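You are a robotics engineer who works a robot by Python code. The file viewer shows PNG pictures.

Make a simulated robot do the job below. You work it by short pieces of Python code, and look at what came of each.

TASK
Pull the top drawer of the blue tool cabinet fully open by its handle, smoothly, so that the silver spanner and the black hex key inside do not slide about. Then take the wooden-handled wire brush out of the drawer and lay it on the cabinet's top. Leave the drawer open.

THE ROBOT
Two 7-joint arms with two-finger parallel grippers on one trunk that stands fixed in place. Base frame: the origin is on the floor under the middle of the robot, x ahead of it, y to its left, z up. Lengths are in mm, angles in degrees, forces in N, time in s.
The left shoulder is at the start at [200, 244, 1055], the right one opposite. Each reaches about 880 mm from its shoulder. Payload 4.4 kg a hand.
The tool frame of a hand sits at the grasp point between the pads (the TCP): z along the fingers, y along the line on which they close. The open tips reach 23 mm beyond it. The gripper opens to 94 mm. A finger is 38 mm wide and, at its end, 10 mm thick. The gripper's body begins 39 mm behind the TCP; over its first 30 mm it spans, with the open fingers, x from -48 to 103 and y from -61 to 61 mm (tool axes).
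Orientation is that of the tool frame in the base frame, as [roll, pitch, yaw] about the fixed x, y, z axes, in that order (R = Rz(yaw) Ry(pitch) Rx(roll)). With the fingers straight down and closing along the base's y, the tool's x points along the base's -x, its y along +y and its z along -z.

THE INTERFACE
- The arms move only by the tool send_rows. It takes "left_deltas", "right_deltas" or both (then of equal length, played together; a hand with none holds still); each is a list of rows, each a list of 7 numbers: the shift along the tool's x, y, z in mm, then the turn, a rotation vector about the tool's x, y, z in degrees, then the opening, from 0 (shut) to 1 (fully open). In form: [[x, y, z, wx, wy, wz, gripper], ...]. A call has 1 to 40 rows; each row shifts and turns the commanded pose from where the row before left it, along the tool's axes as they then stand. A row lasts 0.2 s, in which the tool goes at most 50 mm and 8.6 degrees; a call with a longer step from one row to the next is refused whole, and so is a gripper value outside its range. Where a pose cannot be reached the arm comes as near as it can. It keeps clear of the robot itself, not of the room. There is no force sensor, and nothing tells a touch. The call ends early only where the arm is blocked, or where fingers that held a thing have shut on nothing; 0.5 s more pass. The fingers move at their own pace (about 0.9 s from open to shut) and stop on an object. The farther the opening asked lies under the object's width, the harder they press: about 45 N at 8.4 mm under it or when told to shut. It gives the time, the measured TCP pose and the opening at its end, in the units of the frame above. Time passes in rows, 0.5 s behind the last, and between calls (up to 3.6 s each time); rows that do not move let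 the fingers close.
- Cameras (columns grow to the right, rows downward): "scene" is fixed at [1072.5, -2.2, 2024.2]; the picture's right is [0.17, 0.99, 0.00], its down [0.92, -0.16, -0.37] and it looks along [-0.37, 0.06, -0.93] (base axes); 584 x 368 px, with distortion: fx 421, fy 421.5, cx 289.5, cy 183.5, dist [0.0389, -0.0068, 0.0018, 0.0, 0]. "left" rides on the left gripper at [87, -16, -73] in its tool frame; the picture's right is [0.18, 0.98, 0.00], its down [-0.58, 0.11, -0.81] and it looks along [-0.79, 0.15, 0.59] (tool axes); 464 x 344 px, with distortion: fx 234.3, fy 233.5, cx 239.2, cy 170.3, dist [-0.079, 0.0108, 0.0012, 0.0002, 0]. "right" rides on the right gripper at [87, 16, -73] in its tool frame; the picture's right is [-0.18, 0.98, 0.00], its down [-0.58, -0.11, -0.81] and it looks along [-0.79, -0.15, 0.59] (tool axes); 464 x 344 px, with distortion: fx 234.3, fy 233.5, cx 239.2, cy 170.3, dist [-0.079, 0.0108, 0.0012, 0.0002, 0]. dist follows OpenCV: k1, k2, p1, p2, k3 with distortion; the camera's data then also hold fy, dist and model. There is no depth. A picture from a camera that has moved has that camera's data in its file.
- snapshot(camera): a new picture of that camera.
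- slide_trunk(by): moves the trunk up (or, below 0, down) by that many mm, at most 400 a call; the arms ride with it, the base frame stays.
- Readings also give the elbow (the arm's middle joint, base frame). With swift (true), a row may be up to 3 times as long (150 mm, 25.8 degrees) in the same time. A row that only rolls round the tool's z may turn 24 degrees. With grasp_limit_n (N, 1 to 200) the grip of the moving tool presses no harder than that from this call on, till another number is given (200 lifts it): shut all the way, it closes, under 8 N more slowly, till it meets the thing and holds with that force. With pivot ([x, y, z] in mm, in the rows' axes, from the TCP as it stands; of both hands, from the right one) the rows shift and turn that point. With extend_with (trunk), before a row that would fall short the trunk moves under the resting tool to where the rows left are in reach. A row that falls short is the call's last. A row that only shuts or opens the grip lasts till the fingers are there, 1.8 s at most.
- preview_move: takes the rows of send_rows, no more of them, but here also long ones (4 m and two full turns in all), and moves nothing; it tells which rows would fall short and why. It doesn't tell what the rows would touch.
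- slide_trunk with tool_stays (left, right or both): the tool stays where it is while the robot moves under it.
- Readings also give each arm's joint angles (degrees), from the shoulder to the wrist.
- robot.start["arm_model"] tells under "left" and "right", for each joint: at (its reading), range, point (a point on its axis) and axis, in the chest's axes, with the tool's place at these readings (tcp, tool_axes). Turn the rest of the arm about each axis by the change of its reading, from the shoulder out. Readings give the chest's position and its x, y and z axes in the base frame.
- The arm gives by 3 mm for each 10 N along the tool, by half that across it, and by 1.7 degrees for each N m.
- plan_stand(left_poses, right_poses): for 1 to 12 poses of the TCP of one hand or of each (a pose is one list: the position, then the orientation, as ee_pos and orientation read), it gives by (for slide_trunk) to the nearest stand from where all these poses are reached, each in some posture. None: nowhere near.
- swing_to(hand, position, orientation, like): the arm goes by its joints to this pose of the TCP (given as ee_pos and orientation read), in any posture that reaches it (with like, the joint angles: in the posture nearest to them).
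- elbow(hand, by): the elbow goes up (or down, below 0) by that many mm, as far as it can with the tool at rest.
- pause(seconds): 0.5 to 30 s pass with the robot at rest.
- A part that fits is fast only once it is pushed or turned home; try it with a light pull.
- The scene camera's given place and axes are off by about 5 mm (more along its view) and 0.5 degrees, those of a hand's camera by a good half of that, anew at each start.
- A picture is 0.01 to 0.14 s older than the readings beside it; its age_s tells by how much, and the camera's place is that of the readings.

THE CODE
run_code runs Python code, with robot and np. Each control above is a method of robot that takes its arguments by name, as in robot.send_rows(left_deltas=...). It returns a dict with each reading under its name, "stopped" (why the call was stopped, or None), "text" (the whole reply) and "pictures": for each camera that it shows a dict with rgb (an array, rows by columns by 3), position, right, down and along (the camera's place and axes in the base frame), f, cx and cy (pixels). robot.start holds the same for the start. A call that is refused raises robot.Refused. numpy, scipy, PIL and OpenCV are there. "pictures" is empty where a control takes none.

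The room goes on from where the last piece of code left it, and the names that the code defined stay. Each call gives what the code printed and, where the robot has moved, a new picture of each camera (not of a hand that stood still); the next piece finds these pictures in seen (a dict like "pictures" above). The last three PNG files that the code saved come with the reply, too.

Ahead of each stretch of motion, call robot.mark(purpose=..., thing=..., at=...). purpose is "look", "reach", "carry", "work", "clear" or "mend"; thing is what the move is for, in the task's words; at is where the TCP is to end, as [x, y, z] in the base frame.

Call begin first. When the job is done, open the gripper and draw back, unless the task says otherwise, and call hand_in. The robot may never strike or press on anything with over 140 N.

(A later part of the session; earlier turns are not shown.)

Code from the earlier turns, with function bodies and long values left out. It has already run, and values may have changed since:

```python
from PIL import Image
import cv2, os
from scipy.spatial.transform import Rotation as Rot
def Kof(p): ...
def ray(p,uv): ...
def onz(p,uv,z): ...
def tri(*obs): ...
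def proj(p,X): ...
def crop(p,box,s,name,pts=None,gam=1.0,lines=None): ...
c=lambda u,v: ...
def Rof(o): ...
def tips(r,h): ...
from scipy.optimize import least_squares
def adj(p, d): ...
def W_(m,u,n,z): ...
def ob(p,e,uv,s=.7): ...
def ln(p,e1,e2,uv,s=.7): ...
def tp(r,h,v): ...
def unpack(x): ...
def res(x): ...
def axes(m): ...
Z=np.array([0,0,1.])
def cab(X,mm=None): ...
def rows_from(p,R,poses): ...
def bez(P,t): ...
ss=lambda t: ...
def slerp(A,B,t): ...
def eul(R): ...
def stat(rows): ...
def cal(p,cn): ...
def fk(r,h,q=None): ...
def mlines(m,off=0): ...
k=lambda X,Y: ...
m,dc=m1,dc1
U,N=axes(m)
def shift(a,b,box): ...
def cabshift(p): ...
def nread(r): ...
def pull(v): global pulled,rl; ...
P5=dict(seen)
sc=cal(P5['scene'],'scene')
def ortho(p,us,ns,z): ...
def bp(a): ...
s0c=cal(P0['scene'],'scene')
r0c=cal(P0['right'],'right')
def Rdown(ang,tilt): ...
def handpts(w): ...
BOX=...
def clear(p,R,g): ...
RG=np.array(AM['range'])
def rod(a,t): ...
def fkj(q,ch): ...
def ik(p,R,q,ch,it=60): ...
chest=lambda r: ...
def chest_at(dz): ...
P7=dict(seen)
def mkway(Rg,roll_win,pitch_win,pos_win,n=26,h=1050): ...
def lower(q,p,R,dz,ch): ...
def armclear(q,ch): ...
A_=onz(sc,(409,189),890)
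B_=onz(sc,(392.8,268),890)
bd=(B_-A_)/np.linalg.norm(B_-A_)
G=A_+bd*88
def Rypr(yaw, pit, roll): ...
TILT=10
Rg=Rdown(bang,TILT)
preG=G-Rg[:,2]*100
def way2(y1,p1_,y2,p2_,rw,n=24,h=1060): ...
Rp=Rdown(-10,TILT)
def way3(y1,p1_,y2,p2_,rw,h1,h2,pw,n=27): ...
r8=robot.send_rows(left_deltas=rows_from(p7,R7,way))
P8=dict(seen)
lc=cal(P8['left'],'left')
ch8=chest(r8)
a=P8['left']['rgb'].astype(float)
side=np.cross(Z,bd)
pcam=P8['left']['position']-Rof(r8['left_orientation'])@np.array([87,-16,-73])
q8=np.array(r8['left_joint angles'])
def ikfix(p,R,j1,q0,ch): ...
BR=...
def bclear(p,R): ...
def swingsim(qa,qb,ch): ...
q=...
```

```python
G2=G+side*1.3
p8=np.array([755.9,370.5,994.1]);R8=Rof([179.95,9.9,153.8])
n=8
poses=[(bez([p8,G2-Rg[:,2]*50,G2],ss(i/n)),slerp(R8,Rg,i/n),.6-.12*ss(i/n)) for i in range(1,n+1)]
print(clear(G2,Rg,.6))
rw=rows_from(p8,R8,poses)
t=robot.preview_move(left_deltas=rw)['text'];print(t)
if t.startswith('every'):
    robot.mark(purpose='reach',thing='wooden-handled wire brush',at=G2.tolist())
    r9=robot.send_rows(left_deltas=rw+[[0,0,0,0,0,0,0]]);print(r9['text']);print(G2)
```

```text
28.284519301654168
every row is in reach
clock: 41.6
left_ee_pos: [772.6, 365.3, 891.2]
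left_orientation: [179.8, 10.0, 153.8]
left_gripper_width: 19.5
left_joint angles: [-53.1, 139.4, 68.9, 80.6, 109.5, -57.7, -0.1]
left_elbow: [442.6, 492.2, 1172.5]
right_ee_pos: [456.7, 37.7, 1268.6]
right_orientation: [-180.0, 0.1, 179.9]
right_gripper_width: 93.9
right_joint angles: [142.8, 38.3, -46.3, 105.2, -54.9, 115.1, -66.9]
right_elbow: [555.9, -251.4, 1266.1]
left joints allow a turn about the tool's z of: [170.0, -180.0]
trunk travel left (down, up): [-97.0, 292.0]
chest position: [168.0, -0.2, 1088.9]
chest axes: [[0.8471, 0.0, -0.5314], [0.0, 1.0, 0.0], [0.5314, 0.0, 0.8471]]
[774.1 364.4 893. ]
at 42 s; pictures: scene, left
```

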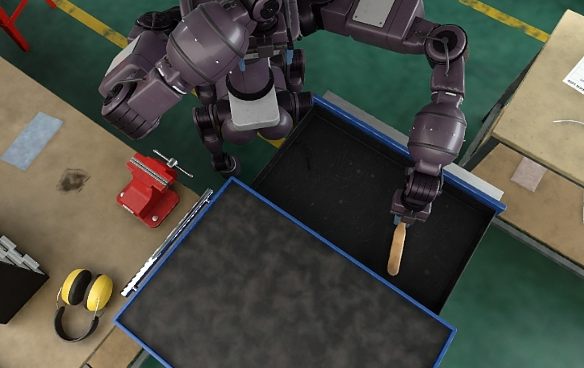

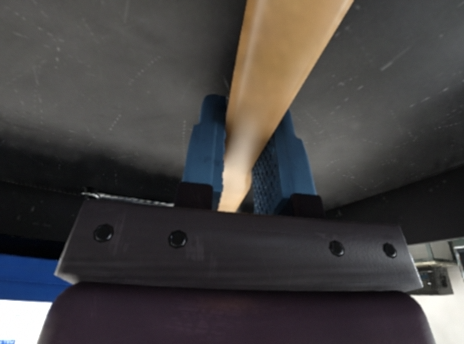

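```python
P9=dict(seen);ch9=chest(r9);q9=np.array(r9['left_joint angles'])
print(P9['left']['position']-Rof(r9['left_orientation'])@np.array([87,-16,-73]),fk(r9,'left')[0][-1])
PL=W_(m,200,-115,997)
outs=[]
for b_,s_ in [(40,0),(80,0),(40,40),(80,40),(0,60),(40,80)]:
  for h in (200,):
    ps=G2+Z*h-bd*b_+side*s_;q=q9.copy()
    for p in np.linspace(G2,ps,12):q,e,el=ik(p,Rg,q,ch9)
    qa=q
    for (u_,n_) in [(330,150),(280,150),(230,150),(330,200),(260,200),(380,220)]:
      for dz in (0,):
        pe=W_(m,u_,n_,ps[2]+dz)
        for j1 in (120,130):
            qb,e,el=ikfix(pe,Rdown(-22,TILT),j1,np.array([j1,70,-75,95,95,-88,35.]),ch9)
            if e<1e-3:
                d=swingsim(qa,qb,ch9);tot=np.linalg.norm(ps-G2)+d['L']+np.linalg.norm(PL-pe)
                outs.append((round(tot),b_,s_,u_,n_,qa.round(),qb.round(),d))
for o in sorted(outs,key=lambda o:o[0]):
    if o[-1]['dev2']<185 and o[-1]['dip']<42:print(o)
```

```text
[773.9 363.7 891.7] [773.2 364.8 892.1]
(906, 80, 0, 260, 200, array([-33., 124.,  75.,  90., 110., -83.,   1.]), array([130.,  87., -76., 118., 105., -88.,  39.]), {'dev': 89, 'dev2': 138, 'dip': 27, 'top': 1118, 'tilt': 16, 'bcl': 86, 'L': 356})
(909, 80, 0, 260, 200, array([-33., 124.,  75.,  90., 110., -83.,   1.]), array([120.,  86., -64., 117., 103., -92.,  40.]), {'dev': 92, 'dev2': 142, 'dip': 25, 'top': 1119, 'tilt': 15, 'bcl': 87, 'L': 359})
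(923, 80, 0, 330, 200, array([-33., 124.,  75.,  90., 110., -83.,   1.]), array([130.,  88., -80., 107., 104., -87.,  27.]), {'dev': 104, 'dev2': 148, 'dip': 32, 'top': 1119, 'tilt': 16, 'bcl': 86, 'L': 354})
(925, 80, 0, 330, 200, array([-33., 124.,  75.,  90., 110., -83.,   1.]), array([120.,  87., -67., 107., 102., -91.,  28.]), {'dev': 107, 'dev2': 151, 'dip': 29, 'top': 1120, 'tilt': 15, 'bcl': 87, 'L': 356})
(940, 80, 40, 260, 200, array([-35., 125.,  75.,  83., 111., -84.,  -5.]), array([130.,  87., -76., 118., 105., -88.,  39.]), {'dev': 89, 'dev2': 142, 'dip': 28, 'top': 1122, 'tilt': 16, 'bcl': 86, 'L': 386})
(942, 80, 40, 260, 200, array([-35., 125.,  75.,  83., 111., -84.,  -5.]), array([120.,  86., -64., 117., 103., -92.,  40.]), {'dev': 93, 'dev2': 145, 'dip': 26, 'top': 1123, 'tilt': 15, 'bcl': 87, 'L': 388})
(943, 80, 0, 230, 150, array([-33., 124.,  75.,  90., 110., -83.,   1.]), array([130.,  78., -75., 114., 103., -88.,  45.]), {'dev': 97, 'dev2': 169, 'dip': 41, 'top': 1116, 'tilt': 19, 'bcl': 64, 'L': 444})
(947, 80, 0, 380, 220, array([-33., 124.,  75.,  90., 110., -83.,   1.]), array([120.,  89., -69., 101., 102., -90.,  19.]), {'dev': 118, 'dev2': 148, 'dip': 27, 'top': 1122, 'tilt': 14, 'bcl': 97, 'L': 339})
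(947, 80, 0, 380, 220, array([-33., 124.,  75.,  90., 110., -83.,   1.]), array([130.,  90., -82., 101., 104., -87.,  18.]), {'dev': 116, 'dev2': 145, 'dip': 31, 'top': 1120, 'tilt': 15, 'bcl': 97, 'L': 339})
(954, 80, 0, 230, 150, array([-33., 124.,  75.,  90., 110., -83.,   1.]), array([120.,  76., -62., 114., 100., -95.,  46.]), {'dev': 104, 'dev2': 178, 'dip': 41, 'top': 1117, 'tilt': 17, 'bcl': 65, 'L': 455})
(954, 80, 40, 330, 200, array([-35., 125.,  75.,  83., 111., -84.,  -5.]), array([130.,  88., -80., 107., 104., -87.,  27.]), {'dev': 103, 'dev2': 153, 'dip': 33, 'top': 1123, 'tilt': 16, 'bcl': 86, 'L': 381})
(955, 80, 40, 330, 200, array([-35., 125.,  75.,  83., 111., -84.,  -5.]), array([120.,  87., -67., 107., 102., -91.,  28.]), {'dev': 105, 'dev2': 156, 'dip': 30, 'top': 1124, 'tilt': 15, 'bcl': 87, 'L': 382})
(968, 40, 0, 260, 200, array([-35., 130.,  75.,  83., 112., -82.,  -0.]), array([120.,  86., -64., 117., 103., -92.,  40.]), {'dev': 137, 'dev2': 174, 'dip': 20, 'top': 1139, 'tilt': 15, 'bcl': 87, 'L': 429})
(969, 40, 0, 260, 200, array([-35., 130.,  75.,  83., 112., -82.,  -0.]), array([130.,  87., -76., 118., 105., -88.,  39.]), {'dev': 135, 'dev2': 172, 'dip': 21, 'top': 1139, 'tilt': 16, 'bcl': 87, 'L': 430})
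(973, 80, 40, 380, 220, array([-35., 125.,  75.,  83., 111., -84.,  -5.]), array([120.,  89., -69., 101., 102., -90.,  19.]), {'dev': 115, 'dev2': 154, 'dip': 28, 'top': 1126, 'tilt': 14, 'bcl': 97, 'L': 362})
(974, 80, 40, 380, 220, array([-35., 125.,  75.,  83., 111., -84.,  -5.]), array([130.,  90., -82., 101., 104., -87.,  18.]), {'dev': 114, 'dev2': 152, 'dip': 32, 'top': 1125, 'tilt': 15, 'bcl': 96, 'L': 363})
(992, 40, 0, 330, 200, array([-35., 130.,  75.,  83., 112., -82.,  -0.]), array([130.,  88., -80., 107., 104., -87.,  27.]), {'dev': 153, 'dev2': 184, 'dip': 27, 'top': 1141, 'tilt': 16, 'bcl': 87, 'L': 434})
(1003, 40, 40, 260, 200, array([-36., 131.,  74.,  76., 113., -83.,  -7.]), array([120.,  86., -64., 117., 103., -92.,  40.]), {'dev': 139, 'dev2': 179, 'dip': 20, 'top': 1145, 'tilt': 15, 'bcl': 87, 'L': 460})
(1006, 40, 40, 260, 200, array([-36., 131.,  74.,  76., 113., -83.,  -7.]), array([130.,  87., -76., 118., 105., -88.,  39.]), {'dev': 137, 'dev2': 178, 'dip': 22, 'top': 1146, 'tilt': 16, 'bcl': 87, 'L': 463})
(1014, 40, 0, 380, 220, array([-35., 130.,  75.,  83., 112., -82.,  -0.]), array([120.,  89., -69., 101., 102., -90.,  19.]), {'dev': 168, 'dev2': 183, 'dip': 22, 'top': 1145, 'tilt': 15, 'bcl': 97, 'L': 418})
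(1018, 40, 0, 380, 220, array([-35., 130.,  75.,  83., 112., -82.,  -0.]), array([130.,  90., -82., 101., 104., -87.,  18.]), {'dev': 167, 'dev2': 184, 'dip': 26, 'top': 1144, 'tilt': 15, 'bcl': 97, 'L': 422})
at 42 s; pictures: none, as the robot has not moved
```

```python
ps=G2+Z*200-bd*80;n=11
poses=[(bez([G2,G2+Z*100-bd*10,ps],ss(i/n)),Rg,0) for i in range(1,n+1)]
rw=rows_from(G2,Rg,poses);stat(rw)
t=robot.preview_move(left_deltas=rw)['text'];print(t)
if t.startswith('every'):
    robot.mark(purpose='carry',thing='wooden-handled wire brush',at=PL.tolist())
    r10=robot.send_rows(left_deltas=rw);print(r10['text'])
```

```text
11 rows; max 29.3 mm 0.0 deg
every row is in reach
clock: 44.3
left_ee_pos: [699.5, 400.6, 1092.9]
left_orientation: [179.9, 9.9, 153.8]
left_gripper_width: 19.5
left_joint angles: [-31.6, 123.8, 73.8, 90.7, 110.7, -83.5, 1.3]
left_elbow: [356.1, 542.0, 1221.1]
right_ee_pos: [456.6, 37.8, 1268.7]
right_orientation: [-180.0, 0.1, 179.9]
right_gripper_width: 93.9
right_joint angles: [143.1, 38.2, -46.2, 105.1, -54.8, 115.2, -66.8]
right_elbow: [555.9, -251.4, 1266.1]
left joints allow a turn about the tool's z of: [170.0, -170.0]
trunk travel left (down, up): [-97.0, 292.0]
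chest position: [168.6, -0.1, 1088.0]
chest axes: [[0.8455, 0.0, -0.5339], [0.0, 1.0, -0.0001], [0.5339, 0.0001, 0.8455]]
at 44 s; pictures: scene, left
```

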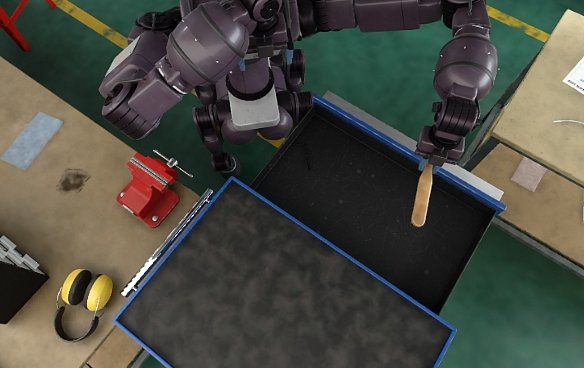

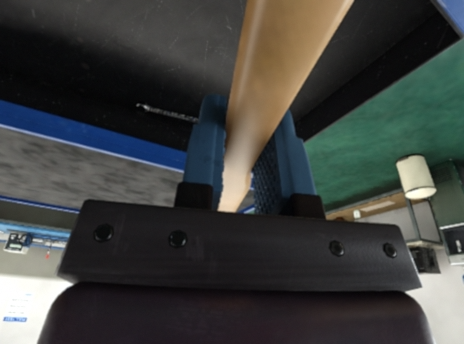

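```python
P10=dict(seen);ch10=chest(r10)
pe=W_(m,275,195,1093);Re=Rdown(-22,TILT)
qb,e,el=ikfix(pe,Re,125,np.array([125,85,-70,115,103,-90,38.]),ch10);print(qb,e,swingsim(np.array(r10['left_joint angles']),qb,ch10))
robot.mark(purpose='carry',thing='wooden-handled wire brush',at=PL.tolist())
r11=robot.swing_to(hand='left',position=pe.tolist(),orientation=eul(Re).tolist(),like=qb.tolist());print(r11['text']);print(pe,eul(Re))
```

```text
[125.   86.1 -70.3 114.9 103.5 -89.9  37. ] 4.6767917370198525e-08 {'dev': 91, 'dev2': 142, 'dip': 29, 'top': 1117, 'tilt': 15, 'bcl': 84, 'L': 356}
Traceback (most recent call last):
  File "code35", line 6, in <module>
    r11=robot.swing_to(hand='left',position=pe.tolist(),orientation=eul(Re).tolist(),like=qb.tolist());print(r11['text']);print(pe,eul(Re))
Refused: it found no way there; nothing moved
at 44 s; pictures: scene
```

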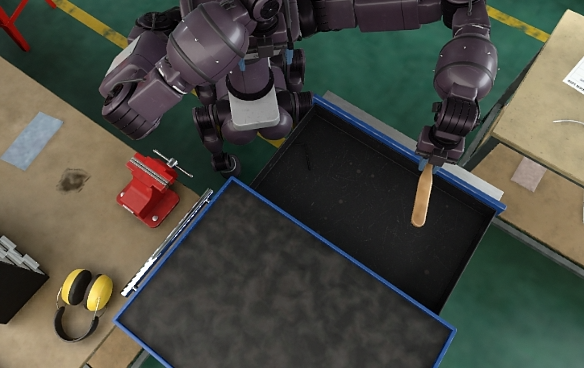

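```python
q10=np.array(r10['left_joint angles']);r11=None
for (u_,n_,z_,a_,j1) in [(330,200,1093,-24,120),(330,200,1093,-24,100),(380,220,1093,-26,115),(380,220,1075,-26,95),(330,270,1080,-26,105)]:
    pe=W_(m,u_,n_,z_);Re=Rdown(a_,TILT)
    qb,e,el=ikfix(pe,Re,j1,np.array([j1,85,-60,105,100,-90,30.]),ch10);d=swingsim(q10,qb,ch10);print(qb,round(e,3),d)
    if e>1e-3 or d['bcl']<60:continue
    try:
        r11=robot.swing_to(hand='left',position=pe.tolist(),orientation=eul(Re).tolist(),like=qb.tolist());print(r11['text']);print(pe,eul(Re));break
    except robot.Refused as ex:print('refused',ex)
```

```text
[120.   86.9 -66.6 107.2 102.1 -91.3  26. ] 0.0 {'dev': 103, 'dev2': 148, 'dip': 29, 'top': 1118, 'tilt': 15, 'bcl': 87, 'L': 350}
refused it found no way there; nothing moved
[ 100.    79.8  -38.6  106.4   94.8 -103.6   27.8] 0.0 {'dev': 120, 'dev2': 166, 'dip': 29, 'top': 1122, 'tilt': 13, 'bcl': 87, 'L': 382}
clock: 50.8
left_ee_pos: [691.6, 281.3, 1092.5]
left_orientation: [179.8, 10.1, 156.0]
left_gripper_width: 19.5
left_joint angles: [98.7, 79.0, -36.5, 106.6, 94.0, -104.7, 28.0]
left_elbow: [453.4, 528.6, 1110.8]
right_ee_pos: [457.7, 37.8, 1269.5]
right_orientation: [-180.0, 0.1, 179.9]
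right_gripper_width: 93.9
right_joint angles: [143.0, 38.2, -46.2, 105.1, -54.9, 115.2, -66.8]
right_elbow: [555.9, -251.4, 1266.1]
trunk travel left (down, up): [-97.0, 292.0]
chest position: [168.5, -0.2, 1088.2]
chest axes: [[0.8458, 0.0, -0.5335], [0.0, 1.0, 0.0], [0.5335, 0.0, 0.8458]]
[ 692.   281.5 1093. ] [180.  10. 156.]
at 51 s; pictures: scene, left
```

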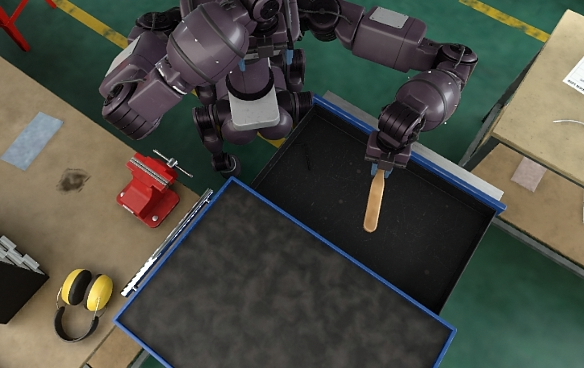

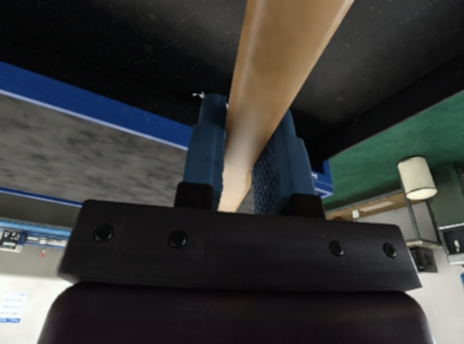

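```python
P11=dict(seen);ch11=chest(r11)
print('drawer shift',shift(P5['scene'],P11['scene'],(488,195,512,222)))
l10=cal(P10['left'],'left');l11=cal(P11['left'],'left');r8c=cal(P8['right'],'right')
crop(l11,(0,40,200,210),6,'a.png',gam=.8,lines=[(W_(m,0,0,971),W_(m,500,0,971)),(W_(m,0,-460,971),W_(m,680,-460,971))])
us=np.arange(20,300,1.);ns=np.arange(-250,10,1.)
Image.fromarray(cv2.resize(np.hstack([(255*(ortho(p,us,ns,960)/255)**.7).astype(np.uint8) for p in (s0c,r8c,l11)]),None,fx=2,fy=2)).save('b.png')
for (u_,n_,a_) in [(200,-115,-10),(230,-115,-5),(260,-110,0),(200,-135,-15)]:
    Rp=Rdown(a_,TILT);PL=W_(m,u_,n_,997);n=14
    way=[(bez([pe,PL+Z*90+N*30,PL+Z*35],ss(i/n)),slerp(Re,Rp,ss(i/n)),0) for i in range(1,n+1)]
    q=np.array(r11['left_joint angles'])
    for p,R,g in way:q,e,el=ik(p,R,q,ch11)
    print(u_,n_,a_,q.round(),el.round(),round(min(bclear(p,R) for p,R,g in way)),max(cab(x)[1] for x in BR@Rp.T+PL).round(),robot.preview_move(left_deltas=rows_from(pe,Re,way+[(PL,Rp,0),(PL-Rp[:,2]*90,Rp,0)]))['text'])
```

```text
drawer shift [-0.029999999329447746, -0.009999999776482582]
200 -115 -10 [ 119.   31.  -56.   65.   73. -100.   47.] [ 594.  238. 1096.] 20 -22.0 every row is in reach
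230 -115 -5 [ 119.   31.  -55.   61.   72. -100.   47.] [ 594.  241. 1099.] 20 -27.0 every row is in reach
260 -110 0 [ 119.   32.  -55.   58.   71. -100.   48.] [ 594.  247. 1101.] 20 -27.0 every row is in reach
200 -135 -15 [120.  28. -56.  58.  73. -98.  39.] [ 593.  216. 1102.] 20 -39.0 every row is in reach
at 51 s; pictures: scene, a.png, b.png
```

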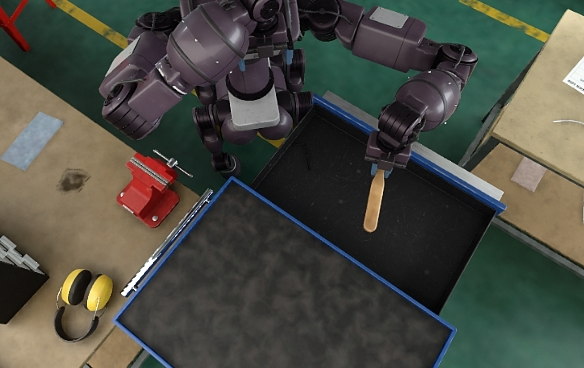

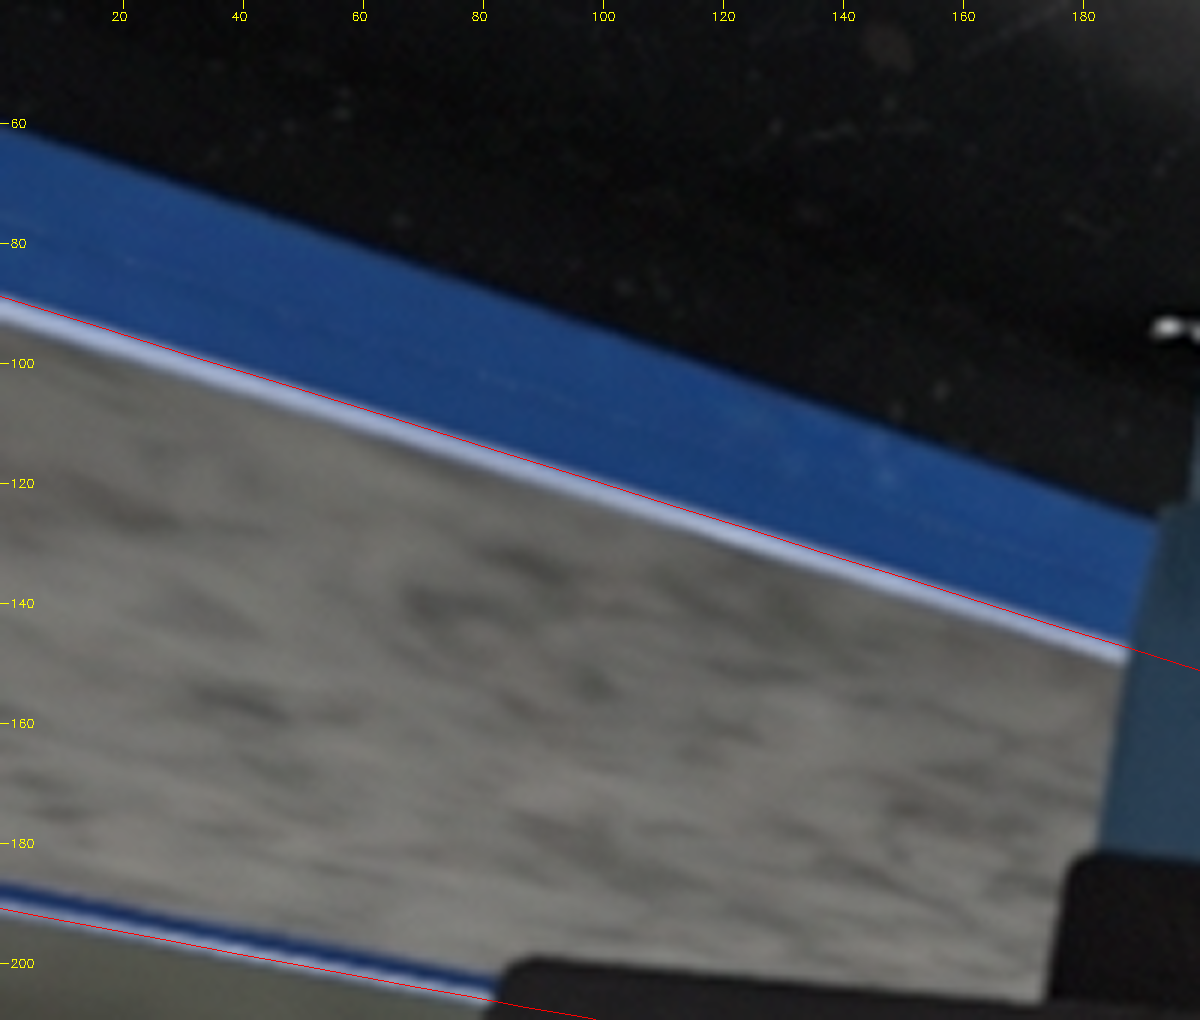

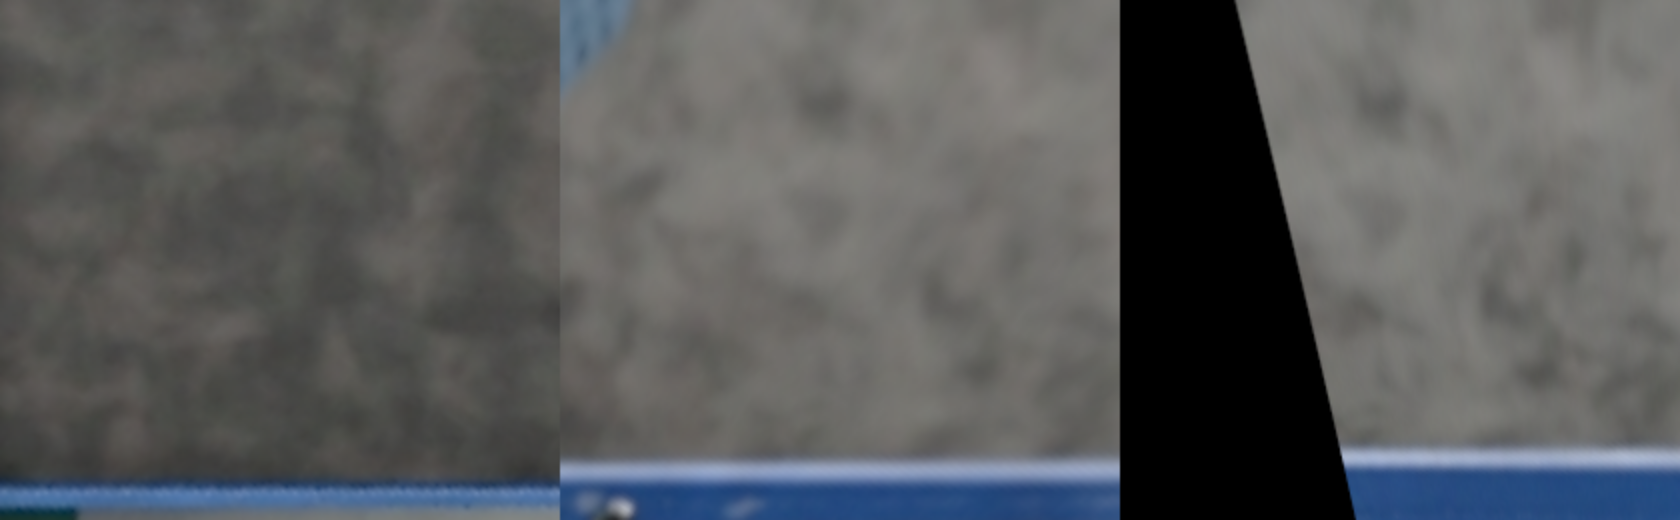

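```python
def bp2(a,s1=2,s2=12): a=a.mean(2);return cv2.GaussianBlur(a,(0,0),s1)-cv2.GaussianBlur(a,(0,0),s2)
def sweep(pa,pb,us,ns,zs,s1=2,s2=12):
    return [(z,round(float(np.corrcoef(bp2(ortho(pa,us,ns,z),s1,s2).ravel(),bp2(ortho(pb,us,ns,z),s1,s2).ravel())[0,1]),2)) for z in zs]
zs=range(950,974,2)
print(sweep(r8c,l11,np.arange(150,300.),np.arange(-220,-50.),zs))
print(sweep(cal(P7['right'],'right'),l11,np.arange(150,300.),np.arange(-220,-50.),zs))
print(sweep(l10,l11,np.arange(200,380.),np.arange(-220,-60.),zs))
print(sweep(r0c,r8c,np.arange(30,150.),np.arange(-130,-30.),zs))
print(sweep(s0c,r8c,np.arange(80,290.),np.arange(-220,-40.),zs))
zs=range(846,862,1)
l8=cal(P8['left'],'left');l9=cal(P9['left'],'left')
print(sweep(l8,l10,np.arange(310,400.),np.arange(130,180.),zs,1,5))
print(sweep(l9,l8,np.arange(360,410.),np.arange(130,190.),zs,1,5))
# back rim inner face
for uv_top,uv_bot in [((20,192.3),(20,189.7)),((60,200.3),(60,197.5))]:
    o,d=ray(l11,uv_top);a=o+d*((-452-cab(o)[1])/(d@N));o,d=ray(l11,uv_bot);b=o+d*((-452-cab(o)[1])/(d@N));print(a[2],b[2])
print(P11['left']['rgb'][186:198,20])
```

```text
[(950, 0.11), (952, 0.25), (954, 0.45), (956, 0.68), (958, 0.87), (960, 0.93), (962, 0.83), (964, 0.62), (966, 0.4), (968, 0.23), (970, 0.11), (972, 0.04)]
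[(950, 0.12), (952, 0.24), (954, 0.42), (956, 0.63), (958, 0.8), (960, 0.86), (962, 0.77), (964, 0.58), (966, 0.37), (968, 0.2), (970, 0.09), (972, 0.01)]
[(950, 0.86), (952, 0.9), (954, 0.92), (956, 0.91), (958, 0.87), (960, 0.8), (962, 0.7), (964, 0.6), (966, 0.52), (968, 0.43), (970, 0.31), (972, 0.18)]
[(950, 0.91), (952, 0.98), (954, 0.98), (956, 0.98), (958, 0.97), (960, 0.95), (962, 0.93), (964, 0.9), (966, 0.86), (968, 0.82), (970, 0.77), (972, 0.72)]
[(950, 0.04), (952, 0.07), (954, 0.1), (956, 0.12), (958, 0.13), (960, 0.14), (962, 0.13), (964, 0.11), (966, 0.1), (968, 0.07), (970, 0.04), (972, 0.01)]
[(846, -0.1), (847, -0.1), (848, -0.1), (849, -0.1), (850, -0.09), (851, -0.09), (852, -0.08), (853, -0.08), (854, -0.07), (855, -0.07), (856, -0.06), (857, -0.06), (858, -0.05), (859, -0.04), (860, -0.04), (861, -0.04)]
[(846, 0.14), (847, 0.13), (848, 0.14), (849, 0.13), (850, 0.14), (851, 0.15), (852, 0.15), (853, 0.14), (854, 0.12), (855, 0.11), (856, 0.1), (857, 0.13), (858, 0.16), (859, 0.13), (860, 0.1), (861, 0.1)]
966.6115578993976 960.0827878853104
967.4696282812032 960.0684860425519
[[ 98  96  92]
 [ 90  89  85]
 [ 89  88  86]
 [ 84  85  89]
 [ 68  72  88]
 [ 35  45  75]
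 [ 16  30  70]
 [ 47  64 105]
 [ 95 110 146]
 [101 113 138]
 [ 70  77  89]
 [ 59  63  62]]
at 51 s; pictures: none, as the robot has not moved
```

```python
Rp=Rdown(-8,TILT);PL=W_(m,215,-130,997);n=19
ease=lambda t:ss(1-(1-t)**1.25)
way=[(bez([pe,W_(m,250,-40,1093),PL+Z*80,PL],ease(i/n)),slerp(Re,Rp,ss(i/(n-4))),0) for i in range(1,n+1)]
print([(round(cab(p)[1]),round(p[2])) for p,R,g in way])
rw=rows_from(pe,Re,way);stat(rw)
t=robot.preview_move(left_deltas=rw)['text'];print(t)
if t.startswith('every'):
    robot.mark(purpose='carry',thing='wooden-handled wire brush',at=PL.tolist())
    r12=robot.send_rows(left_deltas=rw);print(r12['text']);print(PL,eul(Rp))
```

```text
[(191, 1093), (168, 1093), (134, 1092), (94, 1092), (53, 1090), (14, 1087), (-22, 1082), (-53, 1076), (-77, 1068), (-96, 1059), (-110, 1048), (-119, 1038), (-124, 1027), (-128, 1018), (-129, 1010), (-130, 1004), (-130, 999), (-130, 997), (-130, 997)]
19 rows; max 43.6 mm 1.6 deg
every row is in reach
clock: 54.6
left_ee_pos: [844.8, -33.3, 999.1]
left_orientation: [179.9, 10.4, 171.9]
left_gripper_width: 19.5
left_joint angles: [118.9, 29.8, -61.3, 59.6, 74.5, -94.0, 45.6]
left_elbow: [594.0, 230.0, 1095.5]
right_ee_pos: [457.3, 37.8, 1269.5]
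right_orientation: [179.9, 0.1, 179.9]
right_gripper_width: 93.9
right_joint angles: [142.7, 38.2, -46.2, 105.2, -55.0, 115.1, -66.9]
right_elbow: [555.9, -251.4, 1266.1]
left joints allow a turn about the tool's z of: [210.0, -130.0]
trunk travel left (down, up): [-97.0, 292.0]
chest position: [167.6, -1.3, 1089.0]
chest axes: [[0.8479, 0.0, -0.5301], [0.0, 1.0, 0.0], [0.5301, 0.0, 0.8479]]
[843.9 -33.2 997. ] [180.  10. 172.]
at 55 s; pictures: scene, left
```

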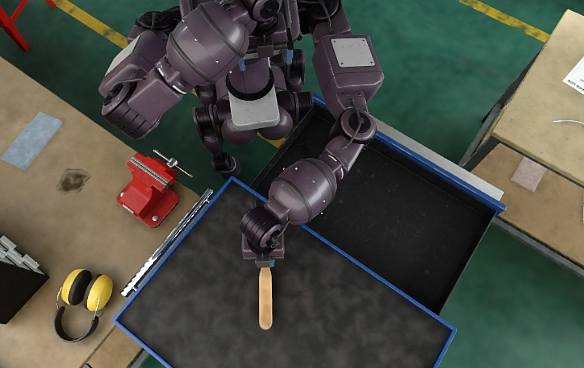

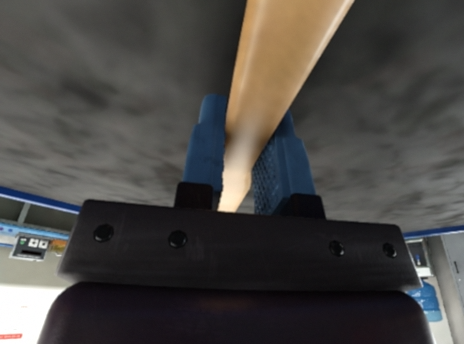

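```python
P12=dict(seen)
print(P12['left']['position']-Rof(r12['left_orientation'])@np.array([87,-16,-73]),fk(r12,'left')[0][-1],eul(fk(r12,'left')[1]),eul(fk(r11,'left')[1]))
pr_=robot.snapshot(camera='right')['pictures']['right']
crop(pr_,(150,90,330,230),6,'a.png',gam=.7)
```

```text
[844.4 -32.8 999.4] [843.9 -34.2 999.8] [179.9  10.5 171.9] [179.8  10.1 156. ]
at 55 s; pictures: a.png
```

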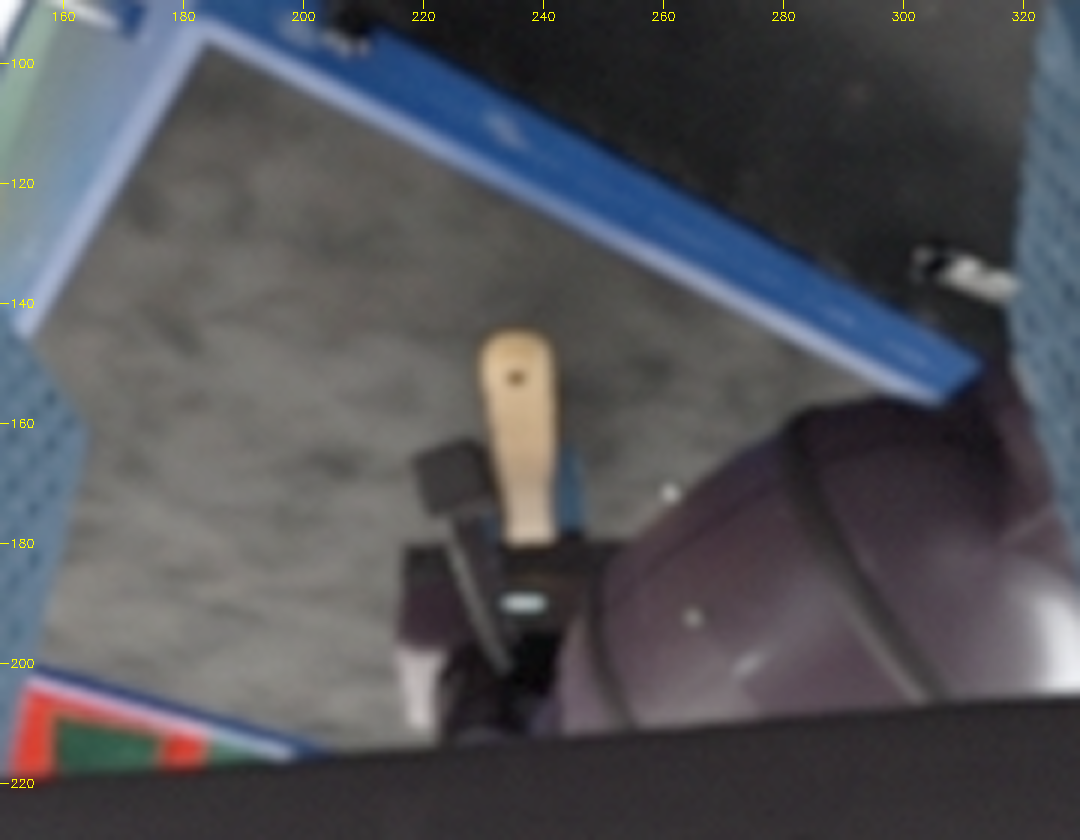

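```python
end=PL-Rp[:,2]*135+N*45;n=8
way=[(PL,Rp,.55)]+[(bez([PL,PL-Rp[:,2]*90,end],ss(i/n)),Rp,.55+.45*ss(i/n)) for i in range(1,n+1)]
rw=rows_from(PL,Rp,way);rw[0]=[0,0,0,0,0,0,.55];stat(rw)
t=robot.preview_move(left_deltas=rw)['text'];print(t)
if t.startswith('every'):
    robot.mark(purpose='clear',thing='wooden-handled wire brush',at=end.tolist())
    r13=robot.send_rows(left_deltas=rw);print(r13['text'])
```

```text
9 rows; max 28.0 mm 0.0 deg
every row is in reach
clock: 57.5
left_ee_pos: [787.8, 3.4, 1133.3]
left_orientation: [180.0, 9.9, 171.9]
left_gripper_width: 92.5
left_joint angles: [128.4, 40.1, -60.6, 72.4, 86.1, -103.9, 52.4]
left_elbow: [584.6, 281.7, 1171.5]
right_ee_pos: [457.6, 38.0, 1269.4]
right_orientation: [-180.0, 0.1, 179.9]
right_gripper_width: 93.9
right_joint angles: [143.1, 38.2, -46.1, 105.1, -54.9, 115.3, -66.7]
right_elbow: [553.8, -251.1, 1267.5]
left joints allow a turn about the tool's z of: [220.0, -120.0]
trunk travel left (down, up): [-97.0, 292.0]
chest position: [168.4, -0.5, 1088.2]
chest axes: [[0.8453, 0.0, -0.5343], [0.0, 1.0, -0.0001], [0.5343, 0.0001, 0.8453]]
at 58 s; pictures: scene, left
```

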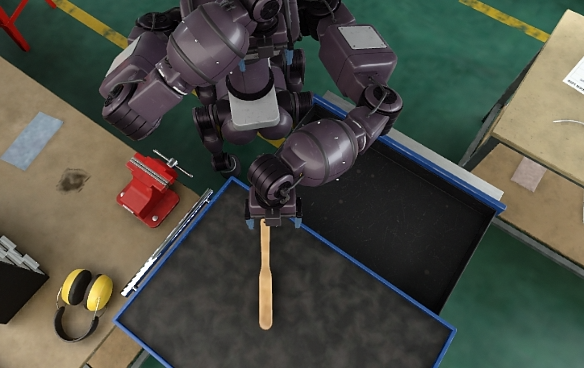

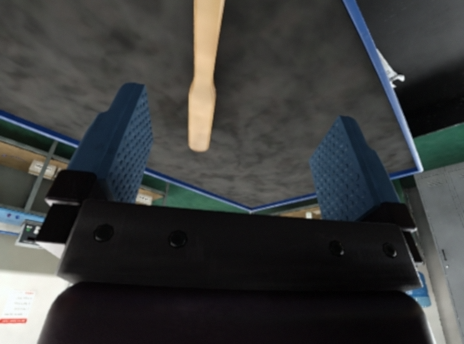

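```python
P13=dict(seen)
print('drawer shift px',shift(P5['scene'],P13['scene'],(488,195,512,222)),'cabinet',cabshift(P13['scene']))
pr_=robot.snapshot(camera='right')['pictures']['right']
crop(pr_,(140,0,400,220),4,'a.png',gam=.6);crop(P8['right'],(140,0,400,220),4,'b.png',gam=.6)
print('hex end in drawer frame',cab(onz(sc,(282.9,204.3),856))-[0,237,0],cab(onz(sc,(308.9,169.3),856))-[0,376,0])
```

```text
drawer shift px [-0.07000000029802322, -0.029999999329447746] cabinet [[-0.009999999776482582, 0.009999999776482582], [0.009999999776482582, -0.009999999776482582], [-0.0, 0.05000000074505806]]
hex end in drawer frame [ 139.5 -193.2  856. ] [ 138.4 -195.   856. ]
at 58 s; pictures: a.png, b.png
```

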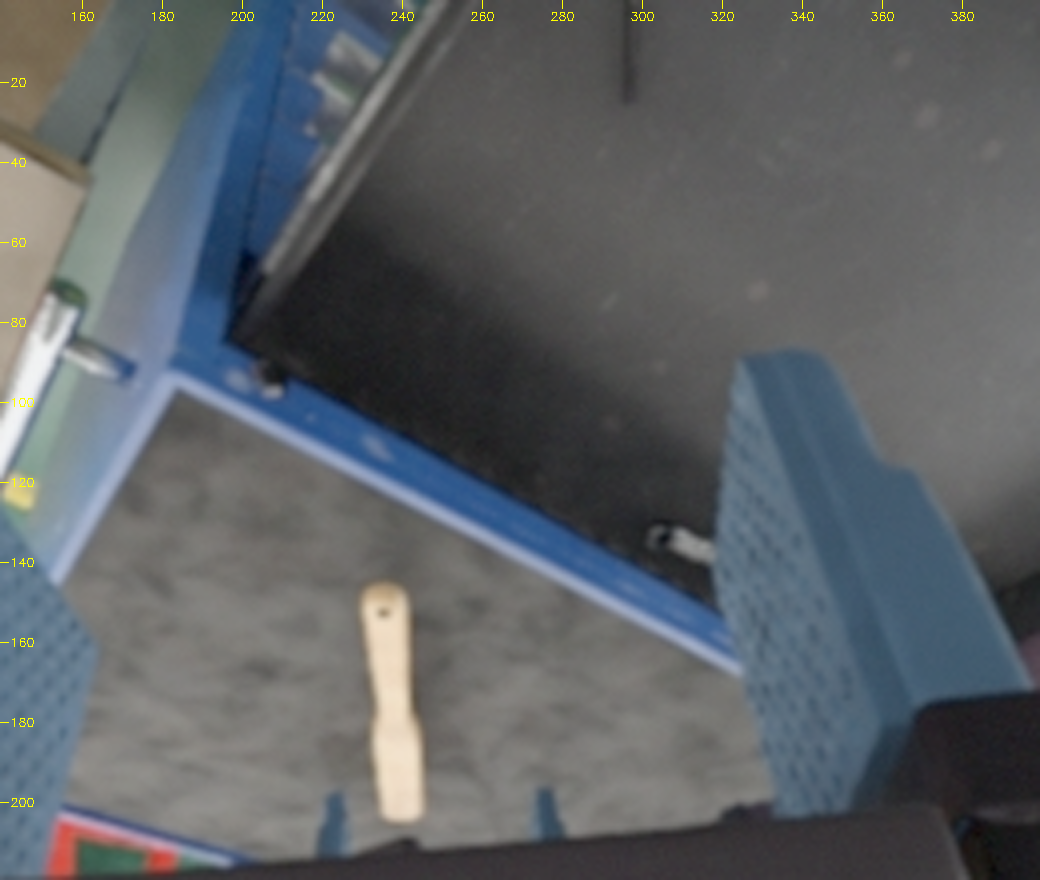

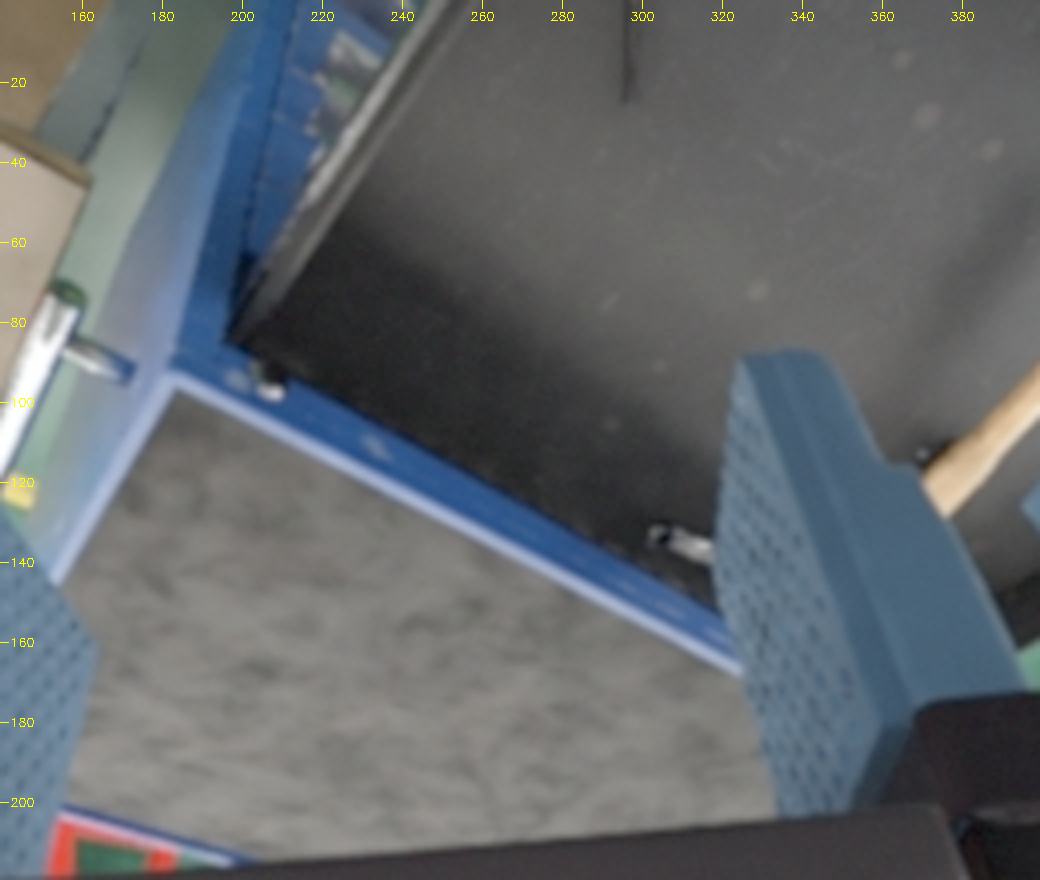

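Request:
hand_in()

```text
Handed in.
```

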